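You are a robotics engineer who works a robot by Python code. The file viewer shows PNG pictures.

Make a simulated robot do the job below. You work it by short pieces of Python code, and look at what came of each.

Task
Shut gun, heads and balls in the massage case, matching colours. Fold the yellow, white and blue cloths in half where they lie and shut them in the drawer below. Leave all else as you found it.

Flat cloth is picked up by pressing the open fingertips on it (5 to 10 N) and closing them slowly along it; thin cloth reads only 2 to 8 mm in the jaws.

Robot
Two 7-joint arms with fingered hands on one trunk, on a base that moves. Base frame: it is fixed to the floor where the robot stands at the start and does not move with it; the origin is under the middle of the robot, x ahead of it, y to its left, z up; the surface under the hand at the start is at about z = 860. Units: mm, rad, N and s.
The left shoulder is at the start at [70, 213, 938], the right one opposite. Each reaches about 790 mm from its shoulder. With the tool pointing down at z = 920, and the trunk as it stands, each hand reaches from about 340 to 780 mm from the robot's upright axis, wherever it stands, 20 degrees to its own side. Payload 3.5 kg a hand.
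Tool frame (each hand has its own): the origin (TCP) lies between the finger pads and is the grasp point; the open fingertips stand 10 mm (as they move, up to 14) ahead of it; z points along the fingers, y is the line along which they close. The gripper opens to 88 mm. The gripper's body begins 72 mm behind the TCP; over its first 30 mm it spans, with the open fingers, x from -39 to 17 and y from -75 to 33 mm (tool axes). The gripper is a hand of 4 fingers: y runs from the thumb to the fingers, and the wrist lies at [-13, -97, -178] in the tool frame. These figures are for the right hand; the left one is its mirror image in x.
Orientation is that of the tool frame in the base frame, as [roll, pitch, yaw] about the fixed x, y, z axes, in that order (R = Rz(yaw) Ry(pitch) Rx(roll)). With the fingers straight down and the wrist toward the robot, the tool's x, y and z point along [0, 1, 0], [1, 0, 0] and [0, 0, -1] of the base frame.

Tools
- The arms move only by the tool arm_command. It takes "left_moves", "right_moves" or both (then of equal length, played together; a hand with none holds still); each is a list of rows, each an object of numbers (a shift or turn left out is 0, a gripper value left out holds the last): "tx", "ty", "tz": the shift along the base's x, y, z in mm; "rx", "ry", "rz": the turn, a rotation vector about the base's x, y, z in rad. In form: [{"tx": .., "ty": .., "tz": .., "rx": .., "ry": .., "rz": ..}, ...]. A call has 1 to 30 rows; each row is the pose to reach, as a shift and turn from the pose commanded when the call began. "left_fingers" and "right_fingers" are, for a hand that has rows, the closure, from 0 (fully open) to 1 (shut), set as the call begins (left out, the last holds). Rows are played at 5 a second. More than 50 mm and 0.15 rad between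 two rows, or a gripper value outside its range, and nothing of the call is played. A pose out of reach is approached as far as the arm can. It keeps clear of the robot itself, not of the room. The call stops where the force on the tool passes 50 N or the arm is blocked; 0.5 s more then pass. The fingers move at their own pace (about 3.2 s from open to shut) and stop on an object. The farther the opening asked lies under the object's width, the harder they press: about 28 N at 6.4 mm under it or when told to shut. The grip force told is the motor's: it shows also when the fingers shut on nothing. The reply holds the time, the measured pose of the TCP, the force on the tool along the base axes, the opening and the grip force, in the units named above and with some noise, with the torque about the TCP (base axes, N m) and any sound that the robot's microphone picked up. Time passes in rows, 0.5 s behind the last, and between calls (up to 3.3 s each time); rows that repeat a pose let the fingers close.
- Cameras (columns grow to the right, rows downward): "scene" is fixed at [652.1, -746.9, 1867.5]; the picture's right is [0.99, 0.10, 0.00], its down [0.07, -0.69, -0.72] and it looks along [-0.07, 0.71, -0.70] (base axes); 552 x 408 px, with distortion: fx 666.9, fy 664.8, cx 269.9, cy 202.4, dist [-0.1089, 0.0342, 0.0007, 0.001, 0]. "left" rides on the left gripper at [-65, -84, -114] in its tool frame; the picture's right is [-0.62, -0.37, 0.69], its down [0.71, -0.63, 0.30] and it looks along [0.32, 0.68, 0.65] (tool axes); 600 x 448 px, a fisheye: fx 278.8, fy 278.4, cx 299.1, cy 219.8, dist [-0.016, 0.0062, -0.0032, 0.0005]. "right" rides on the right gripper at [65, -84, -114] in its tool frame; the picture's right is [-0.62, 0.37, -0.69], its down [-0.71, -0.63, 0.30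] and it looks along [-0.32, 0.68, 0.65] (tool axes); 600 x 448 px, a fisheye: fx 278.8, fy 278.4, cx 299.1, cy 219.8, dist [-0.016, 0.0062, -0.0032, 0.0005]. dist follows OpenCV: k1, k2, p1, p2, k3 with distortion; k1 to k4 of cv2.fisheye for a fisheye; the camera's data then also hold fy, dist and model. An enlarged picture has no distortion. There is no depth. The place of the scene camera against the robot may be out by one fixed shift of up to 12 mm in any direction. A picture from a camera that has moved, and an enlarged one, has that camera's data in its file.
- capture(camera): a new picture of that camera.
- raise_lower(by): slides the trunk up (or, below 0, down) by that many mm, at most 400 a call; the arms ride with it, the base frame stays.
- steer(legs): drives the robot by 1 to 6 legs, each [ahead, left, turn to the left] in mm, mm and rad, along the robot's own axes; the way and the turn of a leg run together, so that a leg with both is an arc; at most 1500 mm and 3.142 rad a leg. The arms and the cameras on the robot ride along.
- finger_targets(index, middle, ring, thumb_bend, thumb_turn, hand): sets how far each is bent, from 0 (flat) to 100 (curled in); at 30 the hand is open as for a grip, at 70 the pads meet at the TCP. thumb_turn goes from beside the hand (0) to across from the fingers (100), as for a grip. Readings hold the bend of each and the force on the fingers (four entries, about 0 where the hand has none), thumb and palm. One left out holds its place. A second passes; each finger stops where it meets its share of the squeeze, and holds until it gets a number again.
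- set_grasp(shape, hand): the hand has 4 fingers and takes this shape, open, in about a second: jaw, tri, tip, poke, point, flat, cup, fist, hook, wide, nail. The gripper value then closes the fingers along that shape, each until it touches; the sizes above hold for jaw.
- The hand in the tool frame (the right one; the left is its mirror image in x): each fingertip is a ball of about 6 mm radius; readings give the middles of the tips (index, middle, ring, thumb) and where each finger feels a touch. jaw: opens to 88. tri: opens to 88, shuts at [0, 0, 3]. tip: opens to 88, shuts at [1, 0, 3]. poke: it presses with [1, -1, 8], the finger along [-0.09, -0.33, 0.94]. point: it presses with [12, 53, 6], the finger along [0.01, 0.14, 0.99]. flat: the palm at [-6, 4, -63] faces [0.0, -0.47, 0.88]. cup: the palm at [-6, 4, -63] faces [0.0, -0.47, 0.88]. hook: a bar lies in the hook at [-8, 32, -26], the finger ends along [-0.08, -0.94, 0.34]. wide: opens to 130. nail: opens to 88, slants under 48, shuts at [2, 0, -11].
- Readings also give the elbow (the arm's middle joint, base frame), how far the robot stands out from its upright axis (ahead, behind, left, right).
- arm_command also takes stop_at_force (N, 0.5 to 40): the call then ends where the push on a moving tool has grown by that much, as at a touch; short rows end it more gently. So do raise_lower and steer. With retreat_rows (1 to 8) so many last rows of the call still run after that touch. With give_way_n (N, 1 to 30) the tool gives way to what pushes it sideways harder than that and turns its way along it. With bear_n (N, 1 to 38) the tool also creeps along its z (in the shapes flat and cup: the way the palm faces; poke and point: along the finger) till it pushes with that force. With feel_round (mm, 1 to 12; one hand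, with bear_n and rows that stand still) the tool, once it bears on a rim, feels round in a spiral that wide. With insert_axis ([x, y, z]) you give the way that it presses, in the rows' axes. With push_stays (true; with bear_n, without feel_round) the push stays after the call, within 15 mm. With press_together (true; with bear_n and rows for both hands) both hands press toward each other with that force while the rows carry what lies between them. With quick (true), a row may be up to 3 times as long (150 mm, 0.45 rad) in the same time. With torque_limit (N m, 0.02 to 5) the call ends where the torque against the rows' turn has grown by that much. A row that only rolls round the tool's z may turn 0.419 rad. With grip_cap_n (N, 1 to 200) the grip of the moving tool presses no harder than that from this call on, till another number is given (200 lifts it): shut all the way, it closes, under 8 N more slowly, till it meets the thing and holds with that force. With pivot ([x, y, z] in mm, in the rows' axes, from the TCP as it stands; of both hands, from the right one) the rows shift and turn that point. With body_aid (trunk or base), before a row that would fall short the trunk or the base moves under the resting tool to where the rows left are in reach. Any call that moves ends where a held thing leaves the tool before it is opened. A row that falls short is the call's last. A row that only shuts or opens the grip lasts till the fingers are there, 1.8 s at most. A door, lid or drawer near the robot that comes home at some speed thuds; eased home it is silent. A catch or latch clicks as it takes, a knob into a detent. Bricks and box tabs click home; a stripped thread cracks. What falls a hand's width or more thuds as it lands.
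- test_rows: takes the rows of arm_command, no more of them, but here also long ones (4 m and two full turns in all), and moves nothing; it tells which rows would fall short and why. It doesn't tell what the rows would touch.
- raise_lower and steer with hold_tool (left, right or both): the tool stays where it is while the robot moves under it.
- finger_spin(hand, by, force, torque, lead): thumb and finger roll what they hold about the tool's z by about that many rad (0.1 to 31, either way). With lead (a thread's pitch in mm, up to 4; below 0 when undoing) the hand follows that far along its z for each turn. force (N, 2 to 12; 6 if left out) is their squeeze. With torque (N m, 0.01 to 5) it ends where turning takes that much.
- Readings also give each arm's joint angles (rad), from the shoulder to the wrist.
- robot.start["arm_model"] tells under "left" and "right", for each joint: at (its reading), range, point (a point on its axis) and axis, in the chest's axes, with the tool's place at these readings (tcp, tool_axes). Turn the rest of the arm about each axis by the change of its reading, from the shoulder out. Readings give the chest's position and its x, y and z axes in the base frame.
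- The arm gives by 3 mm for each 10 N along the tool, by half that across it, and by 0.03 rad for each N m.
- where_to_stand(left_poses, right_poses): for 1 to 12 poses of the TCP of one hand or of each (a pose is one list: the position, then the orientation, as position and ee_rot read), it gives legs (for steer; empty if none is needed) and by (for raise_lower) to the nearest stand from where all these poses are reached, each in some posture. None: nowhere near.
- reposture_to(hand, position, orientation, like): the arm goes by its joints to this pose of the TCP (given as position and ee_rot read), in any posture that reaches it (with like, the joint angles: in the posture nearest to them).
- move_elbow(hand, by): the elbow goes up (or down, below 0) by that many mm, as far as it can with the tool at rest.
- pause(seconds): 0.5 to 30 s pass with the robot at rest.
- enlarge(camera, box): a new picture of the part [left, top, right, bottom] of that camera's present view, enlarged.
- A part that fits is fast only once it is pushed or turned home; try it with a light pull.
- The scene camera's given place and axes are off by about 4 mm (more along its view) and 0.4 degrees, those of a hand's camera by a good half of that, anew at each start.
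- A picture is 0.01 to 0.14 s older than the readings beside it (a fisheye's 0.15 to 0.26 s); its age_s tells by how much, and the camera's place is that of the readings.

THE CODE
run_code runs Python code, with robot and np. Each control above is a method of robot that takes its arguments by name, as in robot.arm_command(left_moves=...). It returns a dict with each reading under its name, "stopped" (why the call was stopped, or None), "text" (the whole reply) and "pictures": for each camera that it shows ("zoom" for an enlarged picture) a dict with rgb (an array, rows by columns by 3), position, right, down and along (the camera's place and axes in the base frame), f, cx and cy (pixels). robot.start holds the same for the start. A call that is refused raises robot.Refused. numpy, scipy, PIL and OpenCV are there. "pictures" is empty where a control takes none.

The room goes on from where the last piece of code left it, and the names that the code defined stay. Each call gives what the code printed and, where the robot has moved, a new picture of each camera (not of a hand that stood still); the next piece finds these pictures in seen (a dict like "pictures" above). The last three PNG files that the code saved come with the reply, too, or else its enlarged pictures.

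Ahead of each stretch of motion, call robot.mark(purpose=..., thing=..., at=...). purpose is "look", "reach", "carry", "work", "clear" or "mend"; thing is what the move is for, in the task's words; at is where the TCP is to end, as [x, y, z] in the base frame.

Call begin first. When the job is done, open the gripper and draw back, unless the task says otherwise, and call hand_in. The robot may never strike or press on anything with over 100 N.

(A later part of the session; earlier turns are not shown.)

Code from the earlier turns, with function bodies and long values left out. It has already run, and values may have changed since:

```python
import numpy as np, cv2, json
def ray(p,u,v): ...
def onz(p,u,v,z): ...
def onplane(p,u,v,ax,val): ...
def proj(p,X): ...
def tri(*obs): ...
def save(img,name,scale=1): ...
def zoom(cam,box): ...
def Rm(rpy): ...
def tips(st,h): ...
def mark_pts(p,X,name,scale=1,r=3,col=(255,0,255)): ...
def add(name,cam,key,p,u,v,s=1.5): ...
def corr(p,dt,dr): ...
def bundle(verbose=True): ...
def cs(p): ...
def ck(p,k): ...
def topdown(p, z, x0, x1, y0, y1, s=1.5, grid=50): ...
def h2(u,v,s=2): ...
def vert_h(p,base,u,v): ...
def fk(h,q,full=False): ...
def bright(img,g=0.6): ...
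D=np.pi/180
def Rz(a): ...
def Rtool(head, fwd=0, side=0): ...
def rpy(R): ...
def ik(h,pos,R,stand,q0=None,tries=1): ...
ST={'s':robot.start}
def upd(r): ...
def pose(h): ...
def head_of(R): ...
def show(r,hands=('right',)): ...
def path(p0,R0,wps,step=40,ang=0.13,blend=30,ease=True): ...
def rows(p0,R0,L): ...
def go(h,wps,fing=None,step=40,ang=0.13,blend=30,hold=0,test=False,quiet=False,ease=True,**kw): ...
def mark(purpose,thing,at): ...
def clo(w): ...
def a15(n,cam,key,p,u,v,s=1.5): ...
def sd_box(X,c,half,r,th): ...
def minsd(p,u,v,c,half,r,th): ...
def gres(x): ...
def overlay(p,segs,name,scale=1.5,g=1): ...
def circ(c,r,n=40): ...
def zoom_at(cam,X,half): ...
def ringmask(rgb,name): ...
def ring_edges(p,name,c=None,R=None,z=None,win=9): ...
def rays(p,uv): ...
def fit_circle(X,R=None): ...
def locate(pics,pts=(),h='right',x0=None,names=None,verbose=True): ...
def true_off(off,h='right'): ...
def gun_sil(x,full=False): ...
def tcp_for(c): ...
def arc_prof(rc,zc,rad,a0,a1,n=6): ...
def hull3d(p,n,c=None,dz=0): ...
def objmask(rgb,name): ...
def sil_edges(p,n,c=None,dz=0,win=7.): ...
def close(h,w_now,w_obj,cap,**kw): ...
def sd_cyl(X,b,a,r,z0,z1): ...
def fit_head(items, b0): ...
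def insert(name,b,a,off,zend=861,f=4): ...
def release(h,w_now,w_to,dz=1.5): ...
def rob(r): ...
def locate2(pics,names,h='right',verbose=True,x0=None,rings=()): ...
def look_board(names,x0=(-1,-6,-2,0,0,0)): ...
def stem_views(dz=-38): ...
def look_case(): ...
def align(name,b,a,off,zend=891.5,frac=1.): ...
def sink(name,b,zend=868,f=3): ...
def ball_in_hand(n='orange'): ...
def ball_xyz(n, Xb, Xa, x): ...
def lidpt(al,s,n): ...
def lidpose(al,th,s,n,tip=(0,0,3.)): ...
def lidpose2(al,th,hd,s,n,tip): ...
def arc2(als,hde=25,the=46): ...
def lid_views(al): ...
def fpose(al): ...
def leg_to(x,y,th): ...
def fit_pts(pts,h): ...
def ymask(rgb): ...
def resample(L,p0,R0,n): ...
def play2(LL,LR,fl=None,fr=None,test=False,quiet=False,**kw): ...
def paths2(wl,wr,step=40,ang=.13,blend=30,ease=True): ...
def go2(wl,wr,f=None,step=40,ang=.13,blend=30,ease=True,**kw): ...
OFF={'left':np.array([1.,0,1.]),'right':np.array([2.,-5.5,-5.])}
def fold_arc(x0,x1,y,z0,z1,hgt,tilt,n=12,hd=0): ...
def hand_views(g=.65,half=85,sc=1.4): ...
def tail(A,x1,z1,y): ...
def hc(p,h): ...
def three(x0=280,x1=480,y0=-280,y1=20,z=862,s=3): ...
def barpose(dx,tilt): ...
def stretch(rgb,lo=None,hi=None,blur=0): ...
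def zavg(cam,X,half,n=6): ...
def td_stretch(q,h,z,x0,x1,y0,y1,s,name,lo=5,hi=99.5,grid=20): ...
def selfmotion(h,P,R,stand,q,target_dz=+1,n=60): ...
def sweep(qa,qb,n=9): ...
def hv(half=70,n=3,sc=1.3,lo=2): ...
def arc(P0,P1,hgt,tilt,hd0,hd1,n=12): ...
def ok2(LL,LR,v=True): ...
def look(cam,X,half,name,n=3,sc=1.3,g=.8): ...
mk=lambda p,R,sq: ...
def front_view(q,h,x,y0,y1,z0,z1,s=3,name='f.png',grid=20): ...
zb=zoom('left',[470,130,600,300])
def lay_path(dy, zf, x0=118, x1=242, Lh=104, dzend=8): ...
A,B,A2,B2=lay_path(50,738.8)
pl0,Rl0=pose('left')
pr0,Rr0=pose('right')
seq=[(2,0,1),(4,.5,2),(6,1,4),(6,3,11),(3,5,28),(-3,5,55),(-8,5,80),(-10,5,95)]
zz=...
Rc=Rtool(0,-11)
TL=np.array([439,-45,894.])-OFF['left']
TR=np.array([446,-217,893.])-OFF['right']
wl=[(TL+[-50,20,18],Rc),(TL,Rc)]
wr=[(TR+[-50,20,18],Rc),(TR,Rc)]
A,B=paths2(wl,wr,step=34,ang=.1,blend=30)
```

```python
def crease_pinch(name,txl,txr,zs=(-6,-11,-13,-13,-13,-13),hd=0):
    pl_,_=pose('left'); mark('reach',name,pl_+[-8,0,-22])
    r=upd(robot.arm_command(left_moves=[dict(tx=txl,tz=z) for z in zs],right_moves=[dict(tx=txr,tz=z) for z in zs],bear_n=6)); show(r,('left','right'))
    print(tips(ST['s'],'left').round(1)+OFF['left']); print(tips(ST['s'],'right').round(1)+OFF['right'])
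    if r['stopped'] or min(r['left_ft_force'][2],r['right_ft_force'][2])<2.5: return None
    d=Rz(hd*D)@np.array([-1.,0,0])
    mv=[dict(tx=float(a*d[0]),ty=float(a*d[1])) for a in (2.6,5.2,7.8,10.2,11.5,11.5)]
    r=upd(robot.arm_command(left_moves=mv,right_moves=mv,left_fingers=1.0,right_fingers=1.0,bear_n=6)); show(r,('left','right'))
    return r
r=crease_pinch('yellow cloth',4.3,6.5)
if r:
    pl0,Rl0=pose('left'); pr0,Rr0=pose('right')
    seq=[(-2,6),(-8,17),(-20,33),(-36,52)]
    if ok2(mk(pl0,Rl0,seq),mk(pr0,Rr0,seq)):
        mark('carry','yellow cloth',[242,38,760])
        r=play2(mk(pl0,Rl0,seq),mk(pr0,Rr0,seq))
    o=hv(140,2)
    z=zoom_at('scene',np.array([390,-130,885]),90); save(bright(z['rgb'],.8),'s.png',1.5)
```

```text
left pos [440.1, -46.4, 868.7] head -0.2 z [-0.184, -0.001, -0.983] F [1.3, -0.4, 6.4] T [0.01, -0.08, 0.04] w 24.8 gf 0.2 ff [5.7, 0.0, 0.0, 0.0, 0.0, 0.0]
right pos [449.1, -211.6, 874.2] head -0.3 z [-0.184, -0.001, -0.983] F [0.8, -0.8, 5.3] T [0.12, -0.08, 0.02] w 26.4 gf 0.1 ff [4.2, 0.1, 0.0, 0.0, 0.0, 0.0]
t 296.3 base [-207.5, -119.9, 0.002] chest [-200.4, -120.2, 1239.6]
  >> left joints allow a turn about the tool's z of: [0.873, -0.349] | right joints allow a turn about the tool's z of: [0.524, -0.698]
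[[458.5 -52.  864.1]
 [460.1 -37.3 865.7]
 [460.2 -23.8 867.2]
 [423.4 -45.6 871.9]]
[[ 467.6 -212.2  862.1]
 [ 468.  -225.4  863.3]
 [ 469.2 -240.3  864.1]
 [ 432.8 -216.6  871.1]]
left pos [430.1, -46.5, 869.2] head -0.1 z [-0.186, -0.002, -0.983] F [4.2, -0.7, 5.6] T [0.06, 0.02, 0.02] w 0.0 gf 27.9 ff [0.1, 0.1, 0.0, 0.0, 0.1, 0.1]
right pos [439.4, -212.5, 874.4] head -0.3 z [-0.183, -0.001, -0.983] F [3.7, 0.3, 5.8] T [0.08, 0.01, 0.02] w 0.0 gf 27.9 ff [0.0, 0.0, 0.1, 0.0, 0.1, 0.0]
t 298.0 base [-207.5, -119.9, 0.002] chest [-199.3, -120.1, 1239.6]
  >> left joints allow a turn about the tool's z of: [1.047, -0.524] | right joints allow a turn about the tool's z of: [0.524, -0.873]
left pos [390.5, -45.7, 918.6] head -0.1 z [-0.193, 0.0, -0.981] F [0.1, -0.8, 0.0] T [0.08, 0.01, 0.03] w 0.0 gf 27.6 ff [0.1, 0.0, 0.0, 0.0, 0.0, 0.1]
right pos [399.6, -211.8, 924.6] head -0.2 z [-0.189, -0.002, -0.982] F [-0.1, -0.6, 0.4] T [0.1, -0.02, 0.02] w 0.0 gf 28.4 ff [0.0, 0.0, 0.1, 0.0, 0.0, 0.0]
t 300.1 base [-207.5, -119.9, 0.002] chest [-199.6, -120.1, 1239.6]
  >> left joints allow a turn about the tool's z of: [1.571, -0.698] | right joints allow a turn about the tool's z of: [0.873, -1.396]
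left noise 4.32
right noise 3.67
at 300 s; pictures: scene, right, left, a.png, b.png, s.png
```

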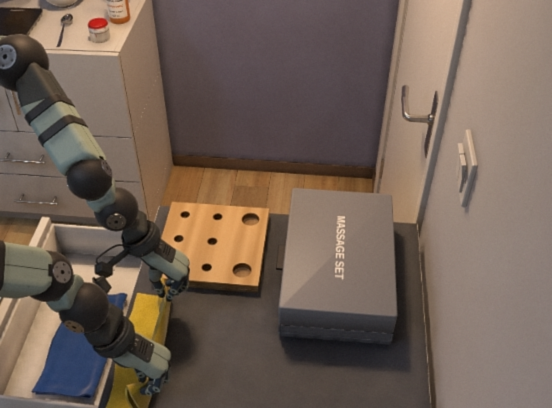

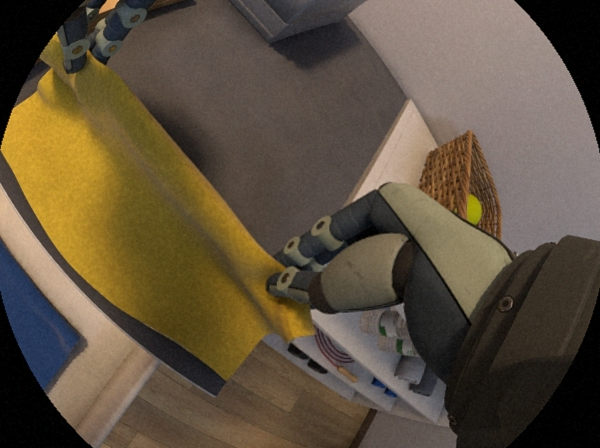

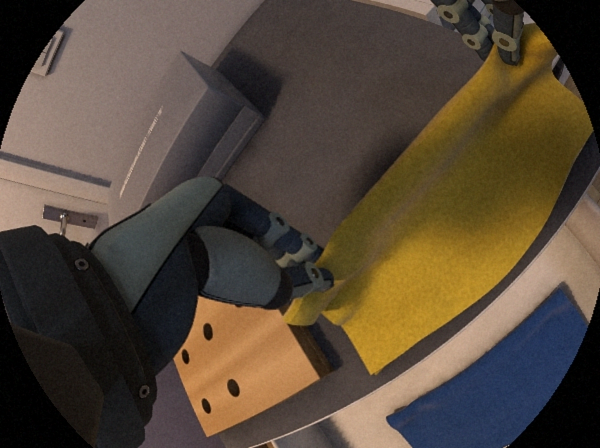

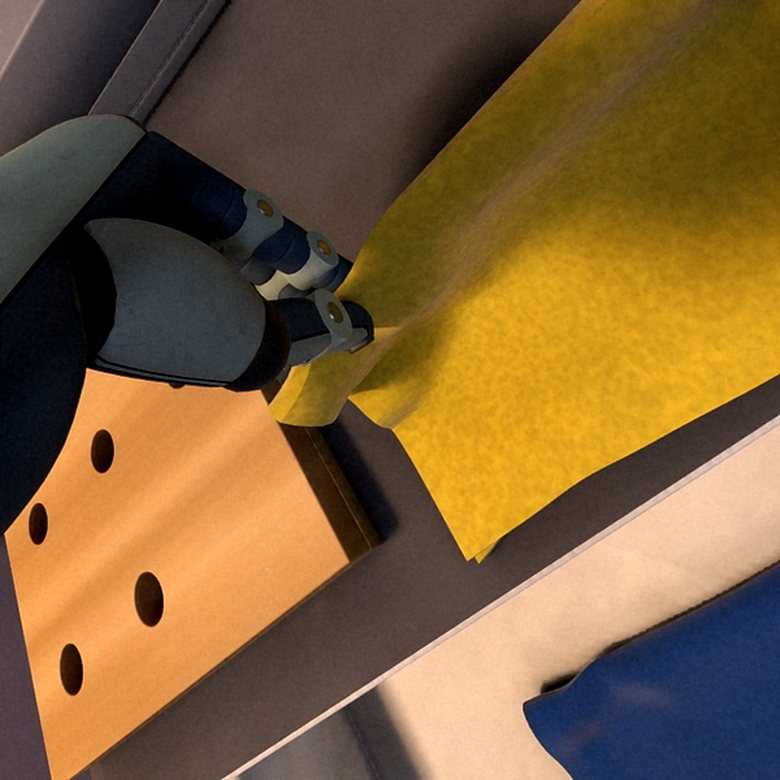

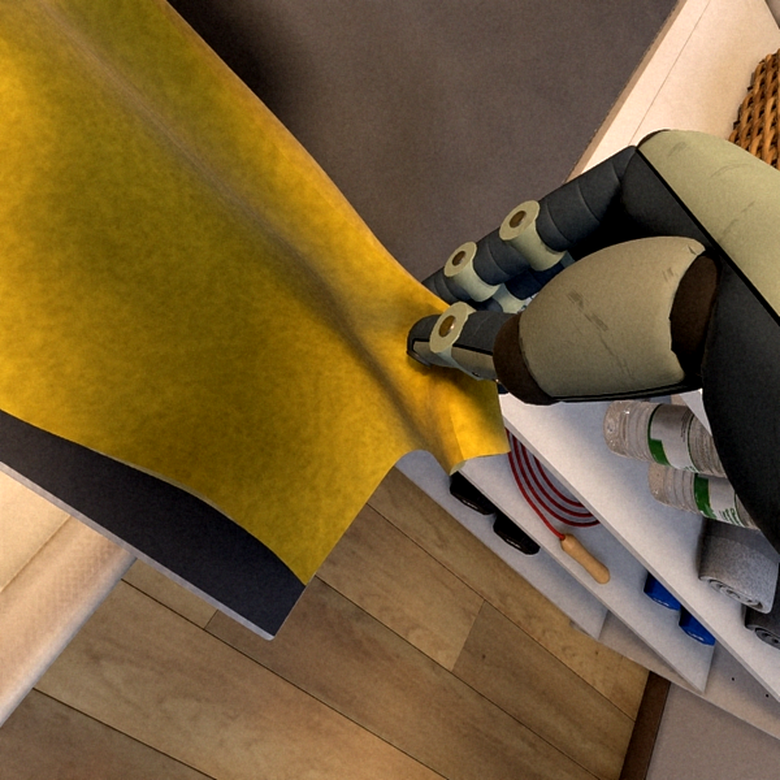

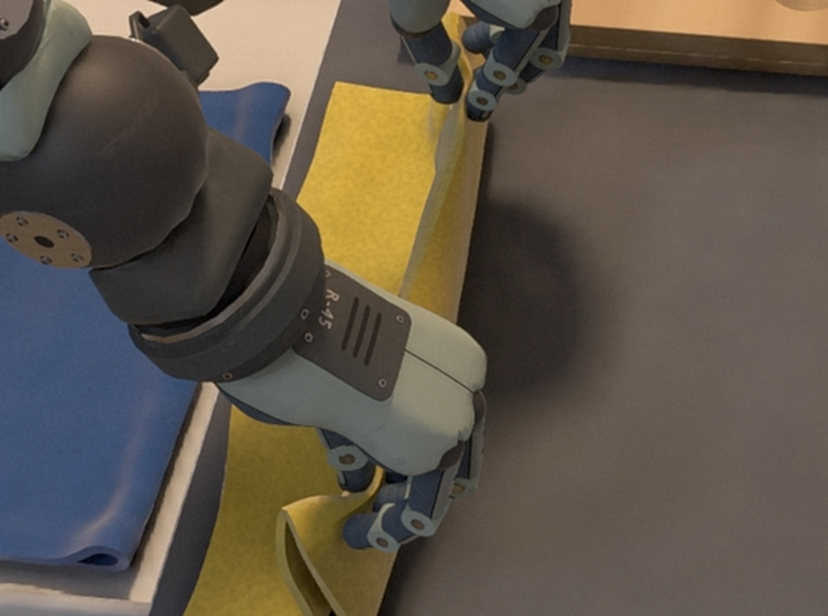

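```python
plc,_=pose('left'); prc,_=pose('right')
HL=np.array([185,36,965.]); HR=np.array([185.5,36-165.5,970.5])
wl=[(pl0+[-66,0,93],Rc),(pl0+[-92,4,150],Rc),(np.array([262,22,1012.]),Rc),(HL,Rc)]
wr=[(pr0+[-68,0,93],Rc),(pr0+[-97,4,150],Rc),(np.array([264,22-165.5,1017.5]),Rc),(HR,Rc)]
A=path(plc,Rc,wl,step=26,blend=30); 
n=len(A); dR0=prc-plc; dR1=HR-HL
B=[(p+dR0+(dR1-dR0)*(i+1)/n,R) for i,(p,R) in enumerate(A)]
print(n)
if ok2(A,B):
    r=play2(A,B)
    robot.pause(seconds=0.5)
    zz=cs(zoom('scene',[0,220,170,380])); save(bright(zz['rgb'],.7),'s.png',2.0)
```

```text
13
left pos [185.2, 36.6, 964.3] head -0.0 z [-0.193, -0.002, -0.981] F [0.1, -0.9, 0.2] T [0.08, 0.04, 0.03] w 0.0 gf 27.9 ff [0.0, 0.1, 0.1, 0.1, 0.0, 0.1]
right pos [185.8, -129.8, 970.1] head -0.0 z [-0.192, 0.004, -0.981] F [-0.3, -0.4, 0.7] T [0.09, -0.03, 0.01] w 0.0 gf 28.4 ff [0.0, 0.0, 0.0, 0.0, 0.0, 0.0]
t 303.9 base [-207.6, -119.9, 0.002] chest [-200.9, -119.3, 1240.0]
  >> left joints allow a turn about the tool's z of: [3.491, -0.698] | right joints allow a turn about the tool's z of: [0.524, -3.491]
at 305 s; pictures: scene, right, left, s.png
```

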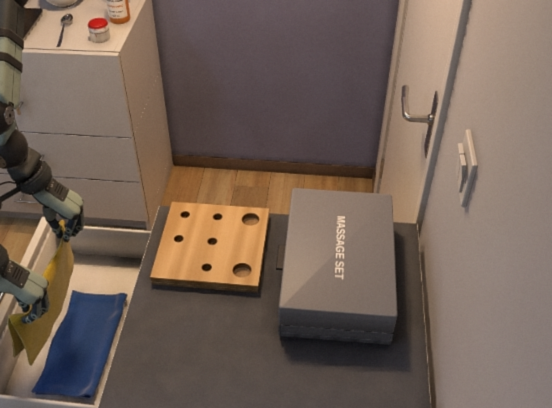

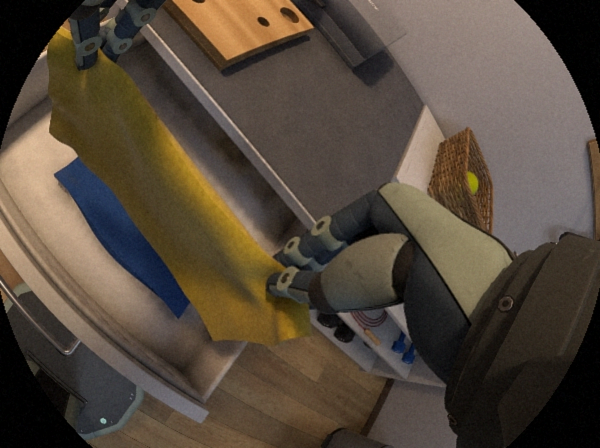

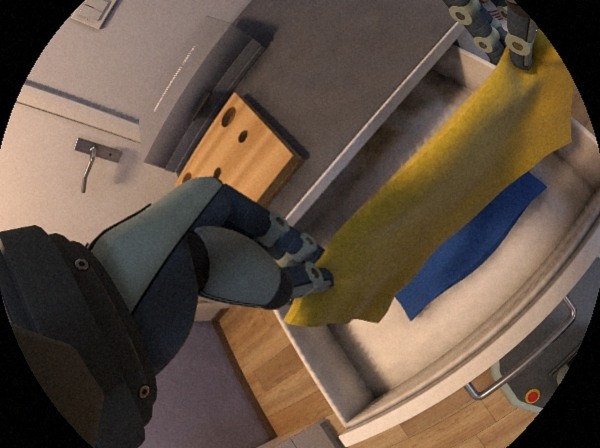

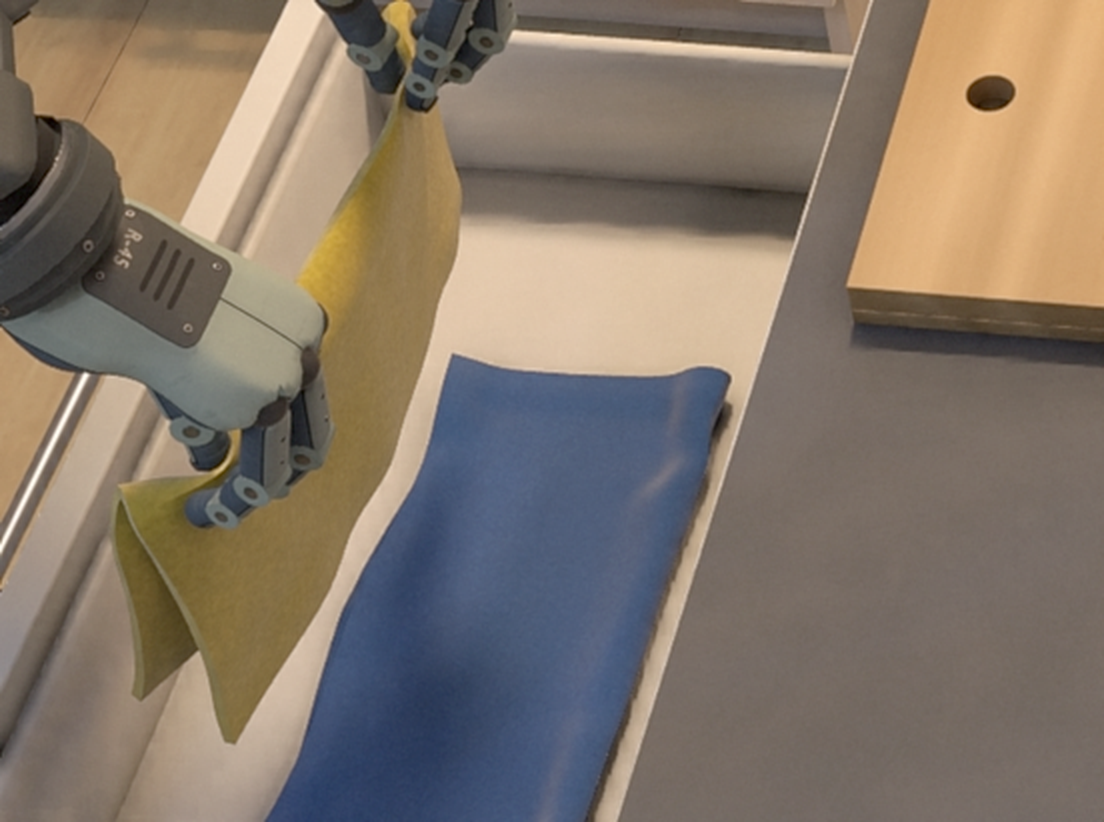

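```python
pl=hc(robot.capture(camera='left')['pictures']['left'],'left'); pr=hc(robot.capture(camera='right')['pictures']['right'],'right')
print('front R corner',tri((pl,571,143),(pr,213,341),(zz,*h2(137,698,2.0))),'front L corner',tri((pl,377,323),(pr,50,131)))
for uv in [(232,742),(320,610),(390,470),(440,300),(461,205)]:
    print(uv,[onz(zz,*h2(*uv,2.0),z).round().tolist() for z in (835,850,865)])
```

```text
front R corner (array([ 137.3, -167.5,  860.9]), [0.9, 0.8, 0.9]) front L corner (array([160.8,  77.9, 834.8]), [1.8, 1.8])
(232, 742) [[165.0, -166.0, 835.0], [172.0, -174.0, 850.0], [179.0, -183.0, 865.0]]
(320, 610) [[177.0, -110.0, 835.0], [184.0, -119.0, 850.0], [191.0, -129.0, 865.0]]
(390, 470) [[181.0, -47.0, 835.0], [188.0, -58.0, 850.0], [195.0, -68.0, 865.0]]
(440, 300) [[174.0, 34.0, 835.0], [181.0, 22.0, 850.0], [188.0, 11.0, 865.0]]
(461, 205) [[167.0, 82.0, 835.0], [174.0, 70.0, 850.0], [182.0, 58.0, 865.0]]
at 305 s; pictures: none, as the robot has not moved
```

```python
def lay_path2(y,zf,x0,x1,Lh,dzend=8,pre=None):
    pl0,Rl0=pose('left'); pr0,Rr0=pose('right'); dR=pr0-pl0
    pre=(pre or [])+[(np.array([x0+14,y,zf+Lh+50]),Rtool(0,-11)),(np.array([x0,y,zf+Lh+8]),Rtool(0,-11))]
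    A=path(pl0,Rl0,pre,step=30,blend=30)
    prof=[(0.02,0),(0.10,.035),(0.22,.09),(0.36,.19),(0.51,.33),(0.65,.49),(0.77,.65),(0.87,.80),(0.95,.92),(1,1)]
    A2=[(np.array([x0+(x1-x0)*a,y,zf+Lh-(Lh-dzend)*b]),Rtool(0,-11+5*b)) for a,b in prof]
    f=lambda L:[(p+dR,R) for p,R in L]
    return A,f(A),A2,f(A2)
A,B,A2,B2=lay_path2(36.5,748,137,243,99)
if ok2(A+A2,B+B2):
    mark('carry','yellow cloth',A2[-1][0])
    r=play2(A+A2[:5],B+B2[:5])
    zz=cs(zoom('scene',[0,250,170,400])); save(bright(zz['rgb'],.7),'s.png',2.0)
```

```text
left pos [190.8, 36.7, 817.1] head -0.1 z [-0.16, 0.001, -0.987] F [-0.5, -0.7, 0.3] T [0.05, -0.04, 0.02] w 0.0 gf 27.4 ff [0.1, 0.0, 0.0, 0.1, 0.1, 0.1]
right pos [192.4, -130.1, 822.6] head -0.0 z [-0.165, -0.004, -0.986] F [-0.2, -0.2, 0.6] T [0.07, -0.01, 0.02] w 0.0 gf 28.0 ff [0.0, 0.0, 0.0, 0.0, 0.1, 0.1]
t 307.9 base [-207.6, -119.9, 0.002] chest [-199.9, -119.2, 1240.0]
  >> left joints allow a turn about the tool's z of: [3.665, -0.524] | right joints allow a turn about the tool's z of: [1.047, -3.491]
at 308 s; pictures: scene, right, left, s.png
```

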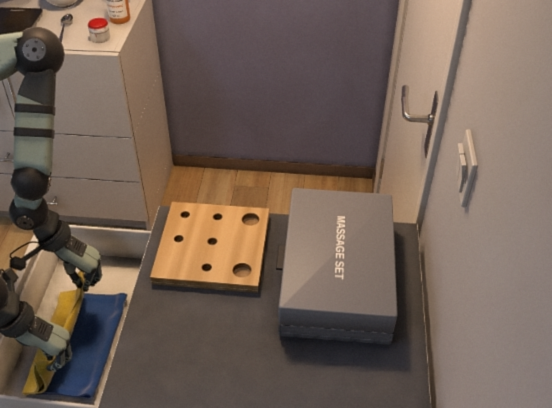

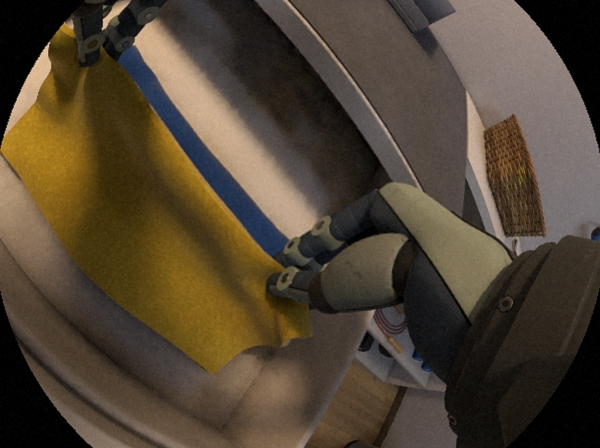

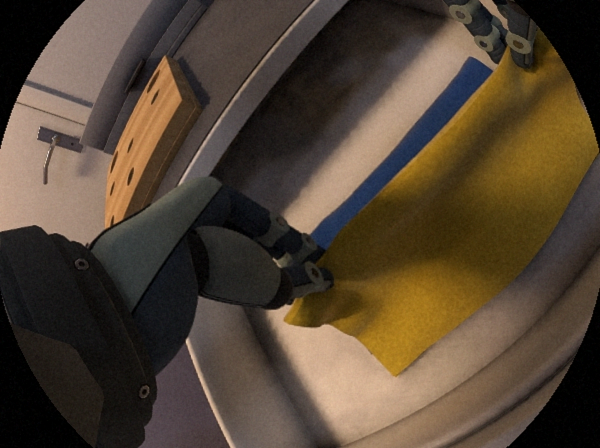

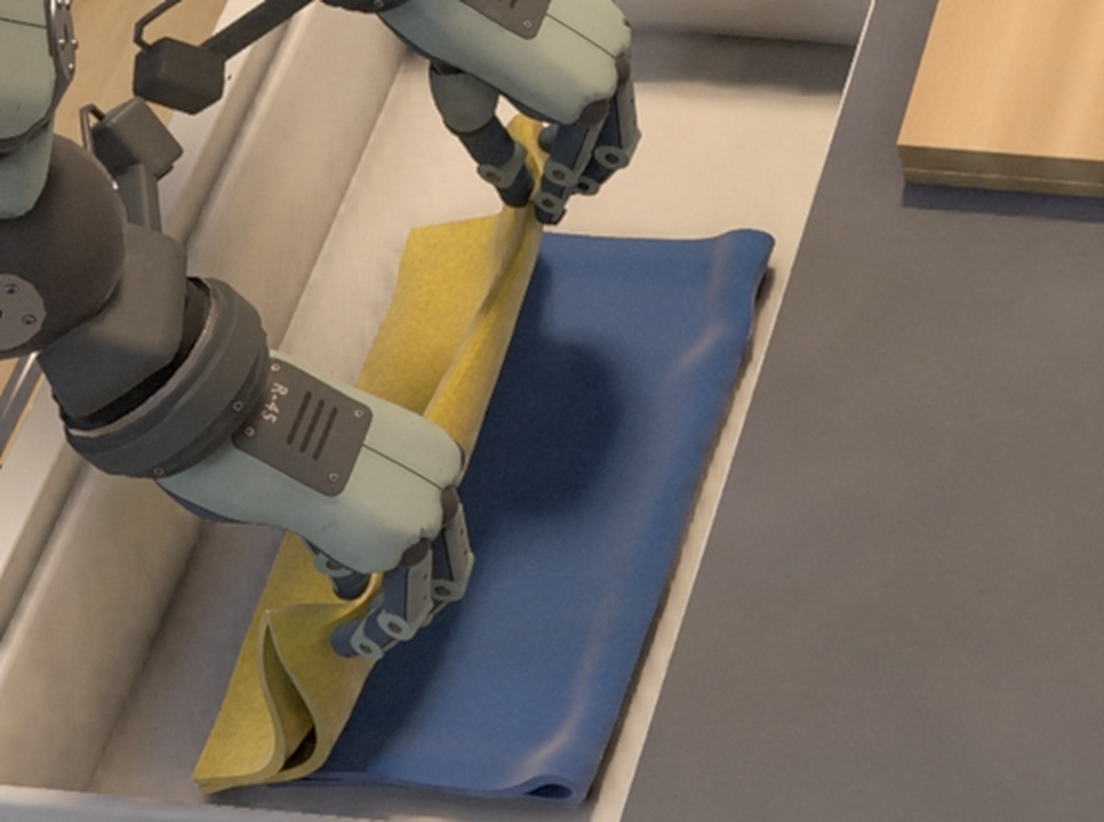

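```python
plc,_=pose('left'); prc,_=pose('right'); dR=np.array([0.5,-166.3,5.6])
A3=[(np.array([x,36.5,z]),Rtool(0,t)) for x,z,t in [(199,807,-8.5),(208,791,-7.5),(216,776,-7),(223,764,-6.3),(228,756,-6)]]
B3=[(p+dR,R) for p,R in A3]
mark('carry','yellow cloth',A3[-1][0])
r=play2(A3,B3)
zz=cs(zoom('scene',[0,250,170,400])); save(bright(zz['rgb'],.7),'s.png',2.0)
```

```text
left pos [228.2, 36.2, 755.9] head 0.1 z [-0.101, -0.001, -0.995] F [-0.5, -0.5, 0.6] T [0.06, 0.02, 0.02] w 0.0 gf 28.0 ff [0.1, 0.0, 0.1, 0.1, 0.0, 0.1]
right pos [228.0, -129.4, 761.7] head 0.4 z [-0.103, -0.003, -0.995] F [-0.1, -0.3, 0.8] T [0.05, 0.02, 0.01] w 0.0 gf 28.3 ff [0.0, 0.0, 0.0, 0.0, 0.1, 0.0]
t 309.5 base [-207.5, -119.9, 0.002] chest [-200.3, -119.2, 1240.0]
  >> left joints allow a turn about the tool's z of: [4.189, -0.698] | right joints allow a turn about the tool's z of: [0.873, -2.618]
at 309 s; pictures: scene, right, left, s.png
```

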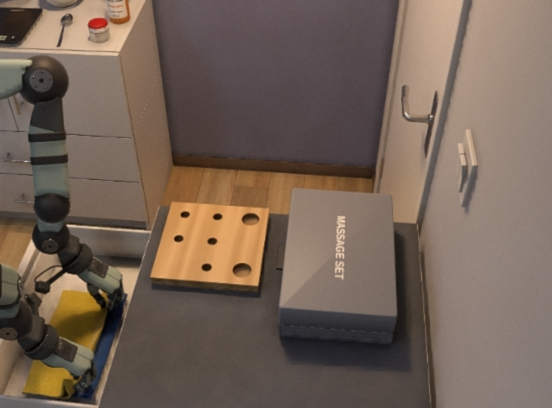

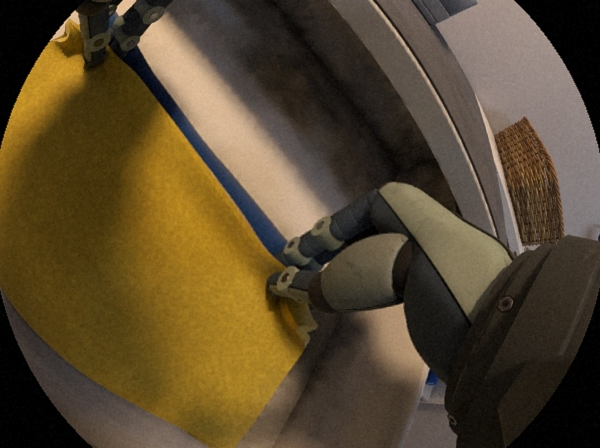

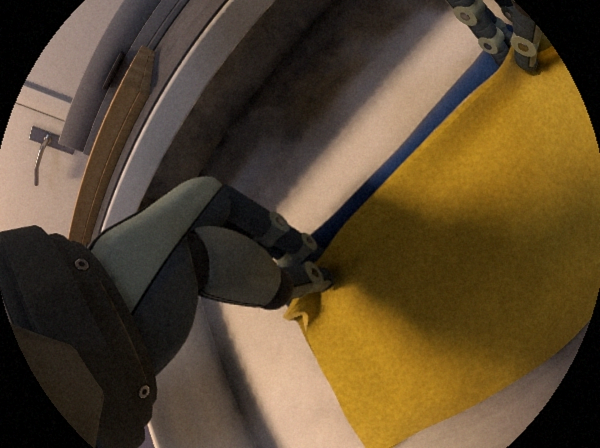

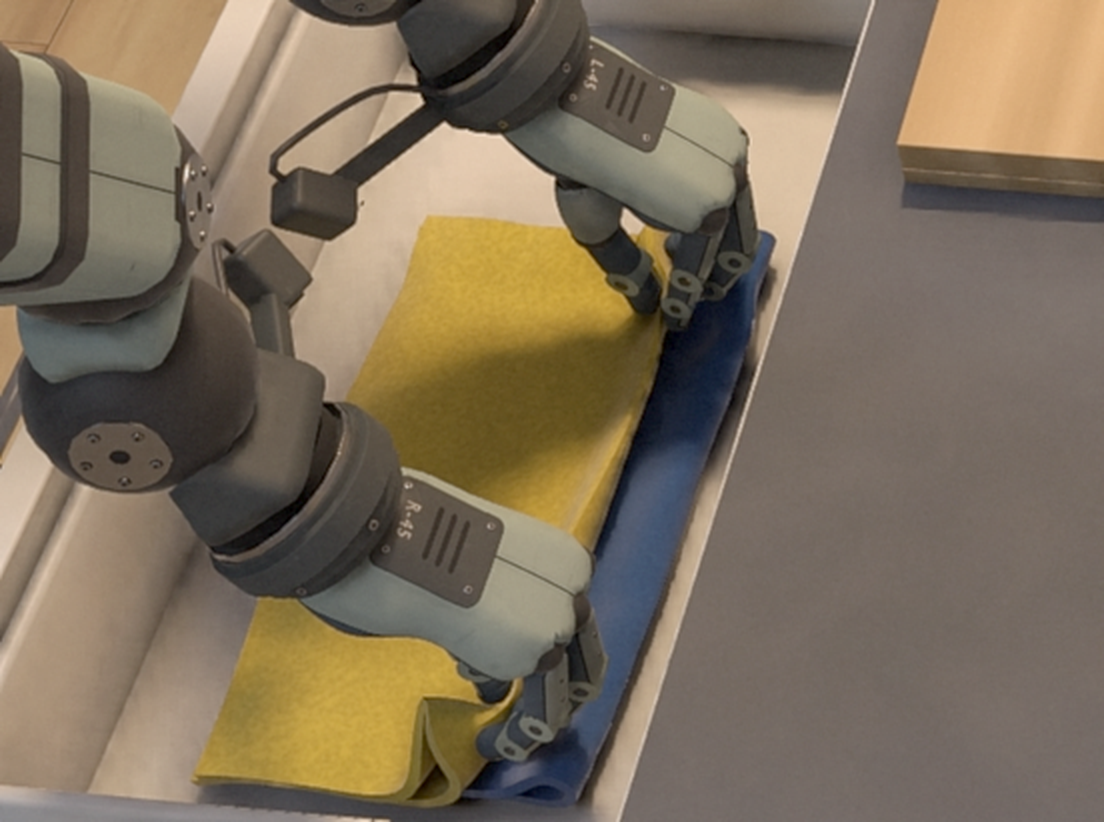

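```python
pl0,Rl0=pose('left'); pr0,Rr0=pose('right')
seq=[(3,0,1),(6,0,1.5),(10,0,3),(15,0,6),(20,0,13),(21,0,27),(16,0,52),(10,0,82),(8,0,115),(10,0,148),(14,0,172),(16,0,184)]
A=[(pl0+[a,b,c],Rtool(0,-6+4*min(1,c/27) if c<60 else -2-9*(c-52)/132)) for a,b,c in seq]; B=[(pr0+[a,-b,c],R) for (a,b,c),(_,R) in zip(seq,A)]
if ok2(A,B):
    mark('clear','yellow cloth',A[-1][0])
    r=play2(A,B,clo(25),clo(25))
    robot.pause(seconds=0.5)
    zz=cs(zoom('scene',[0,250,170,400])); save(bright(zz['rgb'],.7),'s.png',2.0)
    qa_=zavg('left',np.array([190,-45,740]),125,2); qb_=zavg('right',np.array([190,-45,740]),125,2)
    td_stretch(qa_,'left',742,80,310,-200,110,3.2,'a.png',1); td_stretch(qb_,'right',742,80,310,-200,110,3.2,'b.png',1)
```

```text
left pos [244.5, 36.8, 940.1] head 0.1 z [-0.187, 0.002, -0.982] F [0.0, -0.7, 0.1] T [0.08, 0.02, 0.03] w 26.4 gf 0.1 ff [0.0, 0.1, 0.1, 0.0, 0.0, 0.0]
right pos [243.7, -129.9, 946.2] head -0.0 z [-0.186, 0.002, -0.983] F [-0.3, -0.9, 0.6] T [0.11, -0.03, 0.02] w 25.6 gf 0.0 ff [0.0, 0.1, 0.1, 0.0, 0.1, 0.0]
t 312.4 base [-207.6, -119.9, 0.002] chest [-200.2, -119.5, 1238.9]
  >> left joints allow a turn about the tool's z of: [3.84, -0.698] | right joints allow a turn about the tool's z of: [0.873, -4.014]
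left noise 4.01
right noise 3.92
at 313 s; pictures: scene, right, left, s.png, a.png, b.png
```

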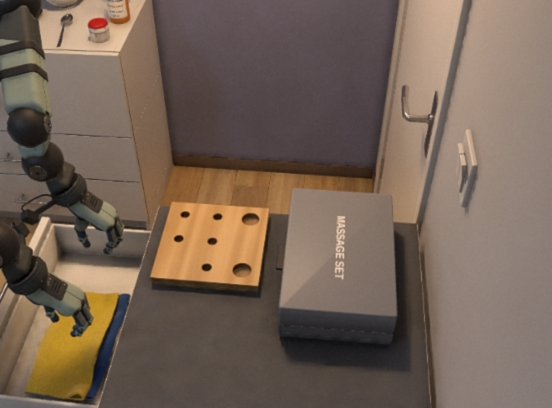

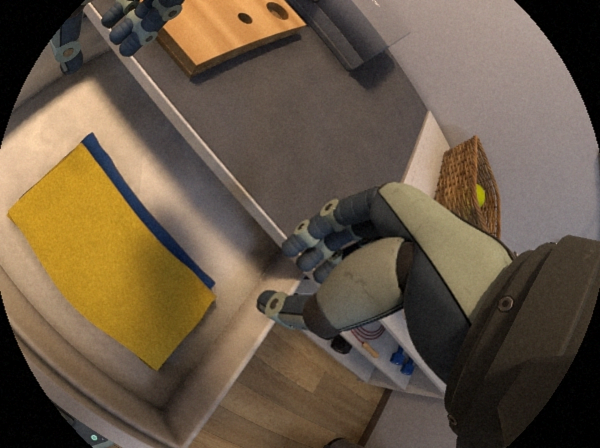

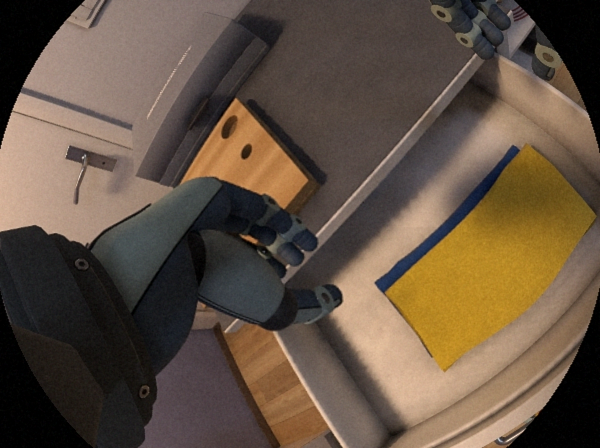

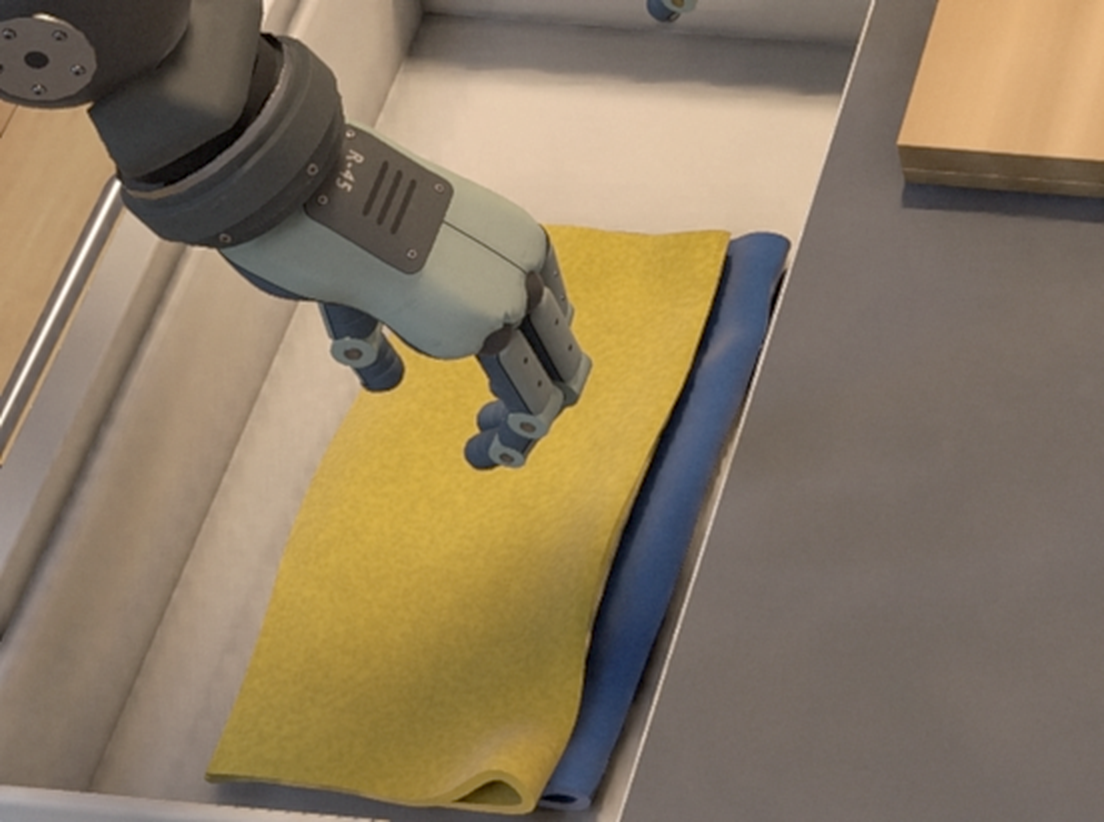

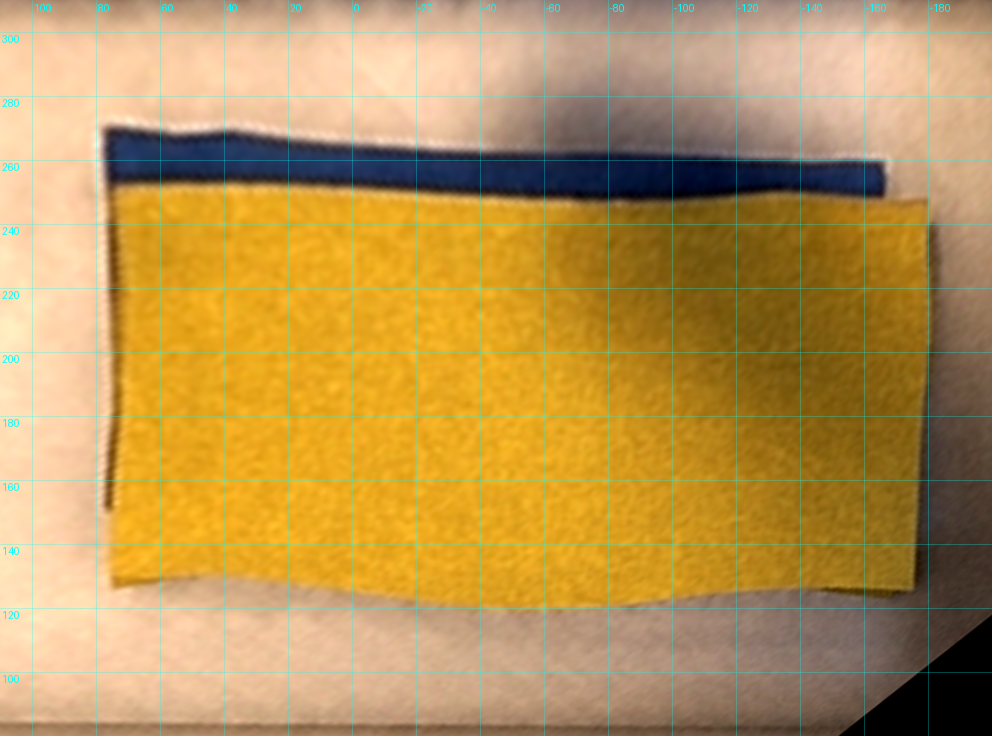

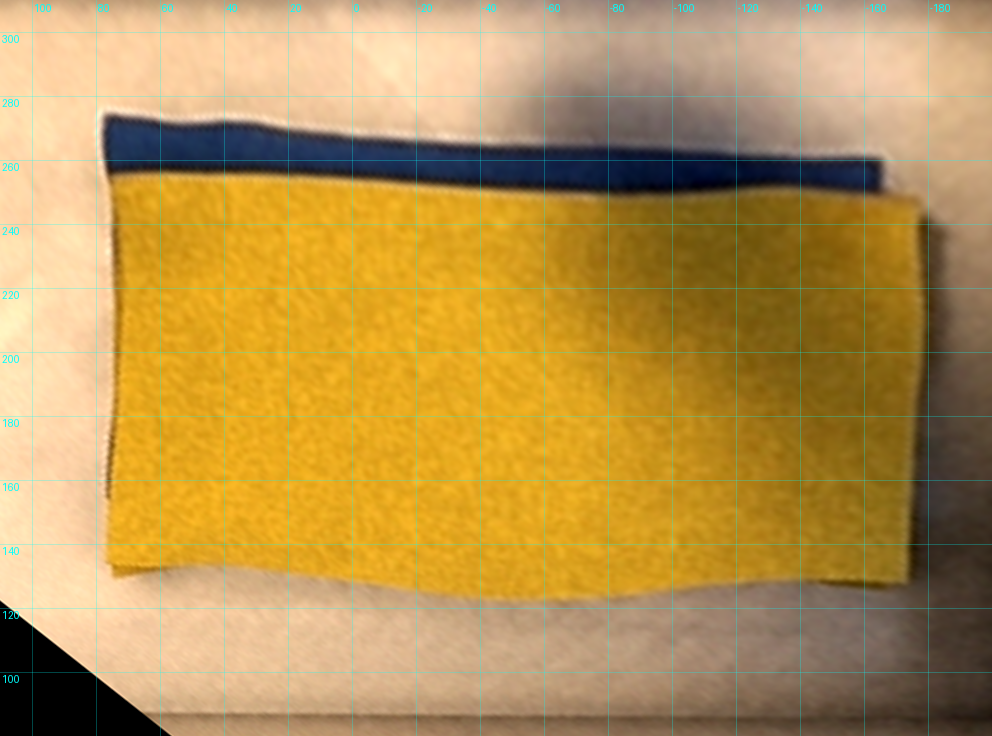

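```python
ZB=hc(zb,'left')
for z in (120,180): print(z,[ (onz(ZB,*h2(*uv,1.3),z)-[-263.6,-117.2,0]).round().tolist() for uv in [(662,583),(682,592),(775,550),(555,520),(745,665)]])
print([ (onplane(ZB,*h2(*uv,1.3),1,-117.2+60)-[-263.6,-117.2,0]).round().tolist() for uv in [(682,592),(778,708),(700,585),(779,665)]])
```

```text
120 [[-114.0, 117.0, 120.0], [-141.0, 96.0, 120.0], [-121.0, -137.0, 120.0], [114.0, 227.0, 120.0], [-280.0, 121.0, 120.0]]
180 [[-85.0, 113.0, 180.0], [-110.0, 93.0, 180.0], [-91.0, -127.0, 180.0], [131.0, 216.0, 180.0], [-241.0, 116.0, 180.0]]
[[182.0, 60.0, 748.0], [224.0, 60.0, 919.0], [-618.0, 60.0, -815.0], [-158.0, 60.0, 318.0]]
at 313 s; pictures: none, as the robot has not moved
```

```python
mark('reach','white cloth',[512,-610,940])
r=upd(robot.steer(legs=[leg_to(50,-770,0)])); show(r,('left','right'))
robot.pause(seconds=0.5)
qa_=zavg('left',np.array([630,-770,868]),120,4); qb_=zavg('right',np.array([620,-770,868]),120,4)
td_stretch(qa_,'left',868,520,760,-920,-610,3.2,'a.png',8); td_stretch(qb_,'right',868,520,760,-920,-610,3.2,'b.png',8)
```

```text
left pos [501.5, -619.5, 940.4] head 0.1 z [-0.186, 0.002, -0.983] F [-0.1, -0.6, 0.0] T [0.07, -0.01, 0.03] w 26.4 gf 0.1 ff [0.0, 0.0, 0.1, 0.0, 0.0, 0.0]
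right pos [500.8, -785.3, 946.6] head -0.1 z [-0.184, 0.002, -0.983] F [-0.4, -0.8, 0.8] T [0.1, -0.02, 0.02] w 25.6 gf 0.0 ff [0.0, 0.1, 0.1, 0.0, 0.1, 0.0]
t 316.9 base [54.0, -776.3, -0.003] chest [56.9, -774.1, 1239.1]
left noise 4.11
right noise 3.86
at 317 s; pictures: scene, right, left, a.png, b.png
```

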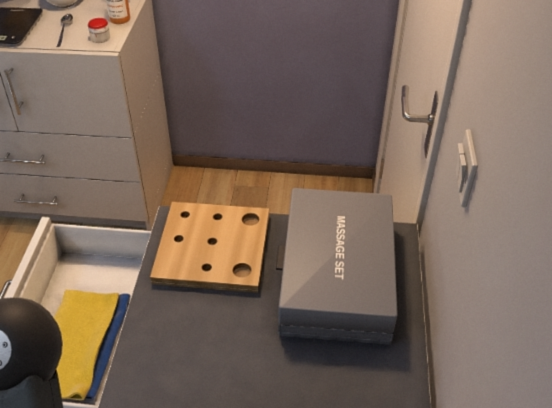

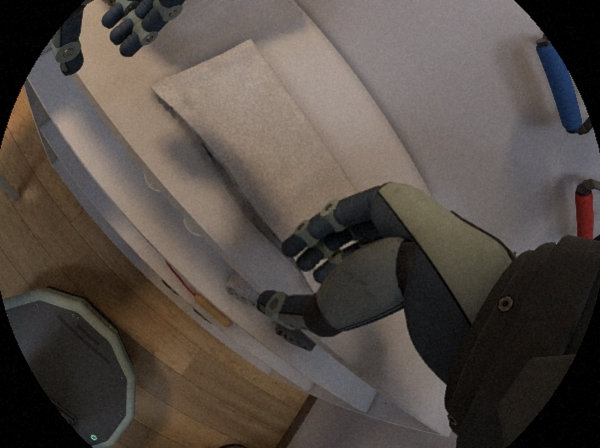

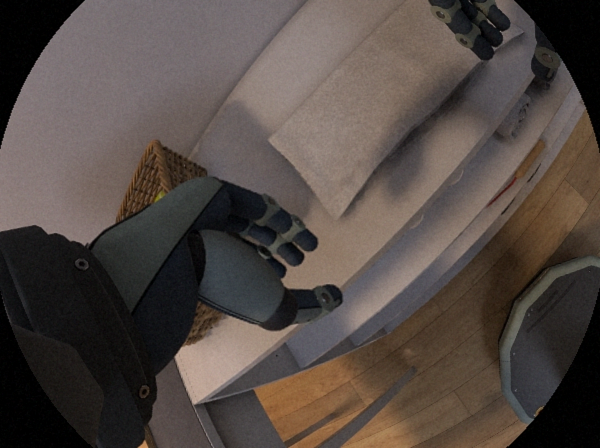

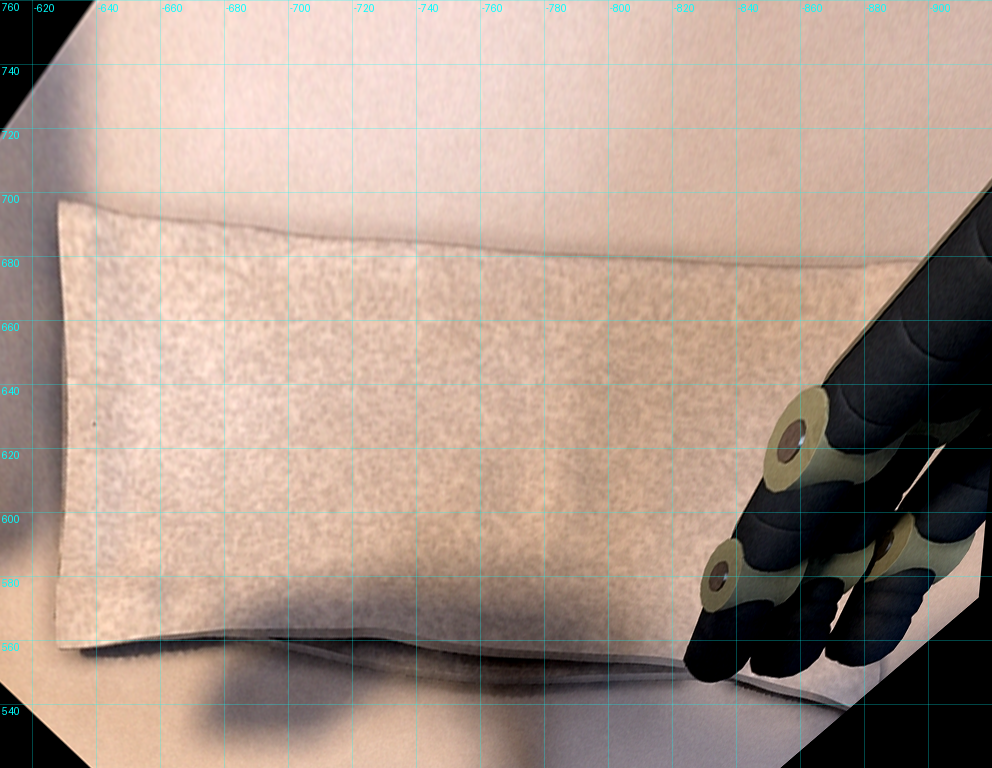

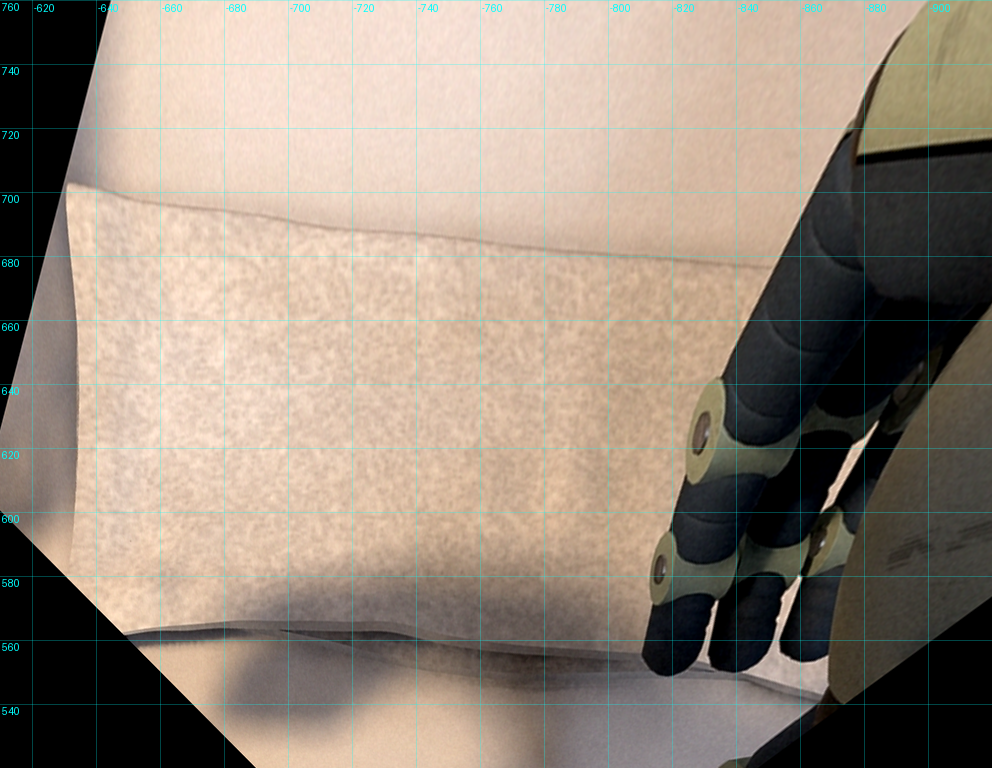

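```python
Rcw=Rtool(-4,-11)
TL=np.array([683,-676,893.])-OFF['left']; TR=np.array([669,-853,892.])-OFF['right']
wl=[(np.array([555,-674,928.]),Rcw),(TL+[-40,0,16],Rcw),(TL,Rcw)]; wr=[(np.array([548,-843,933.]),Rcw),(TR+[-40,0,16],Rcw),(TR,Rcw)]
A,B=paths2(wl,wr,step=34,ang=.1,blend=30)
if ok2(A,B):
    mark('reach','white cloth',TL)
    r=play2(A,B)
    robot.pause(seconds=0.5)
    fa=zavg('left',np.array([688,-680,865]),85,4); fb=zavg('right',np.array([675,-850,865]),85,4)
    td_stretch(fa,'left',866,630,740,-740,-620,7,'a.png',20,grid=10); td_stretch(fb,'right',866,620,730,-910,-790,7,'b.png',20,grid=10)
    print(tips(ST['s'],'left').round(1)+OFF['left']); print(tips(ST['s'],'right').round(1)+OFF['right']); print(r['left_elbow'],r['right_elbow'])
```

```text
left pos [681.6, -677.6, 890.2] head -4.2 z [-0.19, 0.014, -0.982] F [0.0, -0.7, 0.2] T [0.09, 0.02, 0.03] w 26.4 gf 0.0 ff [0.0, 0.0, 0.0, 0.0, 0.1, 0.0]
right pos [668.0, -848.3, 896.7] head -4.0 z [-0.192, 0.013, -0.981] F [-0.3, -0.9, 0.6] T [0.11, -0.02, 0.03] w 25.6 gf 0.1 ff [0.1, 0.0, 0.0, 0.0, 0.0, 0.0]
t 319.6 base [54.0, -776.3, -0.003] chest [58.5, -776.3, 1239.1]
  >> left joints allow a turn about the tool's z of: [1.047, -0.524] | right joints allow a turn about the tool's z of: [0.524, -1.222]
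left noise 3.69
right noise 3.62
[[ 700.2 -683.9  887.2]
 [ 701.7 -669.5  885.9]
 [ 703.5 -655.9  889.5]
 [ 664.5 -676.3  894.4]]
[[ 687.1 -849.8  885.1]
 [ 688.2 -864.5  885. ]
 [ 687.7 -878.6  888. ]
 [ 651.1 -852.   892.6]]
[420.0, -553.0, 1258.9] [415.0, -964.9, 1277.9]
at 320 s; pictures: scene, right, left, a.png, b.png
```

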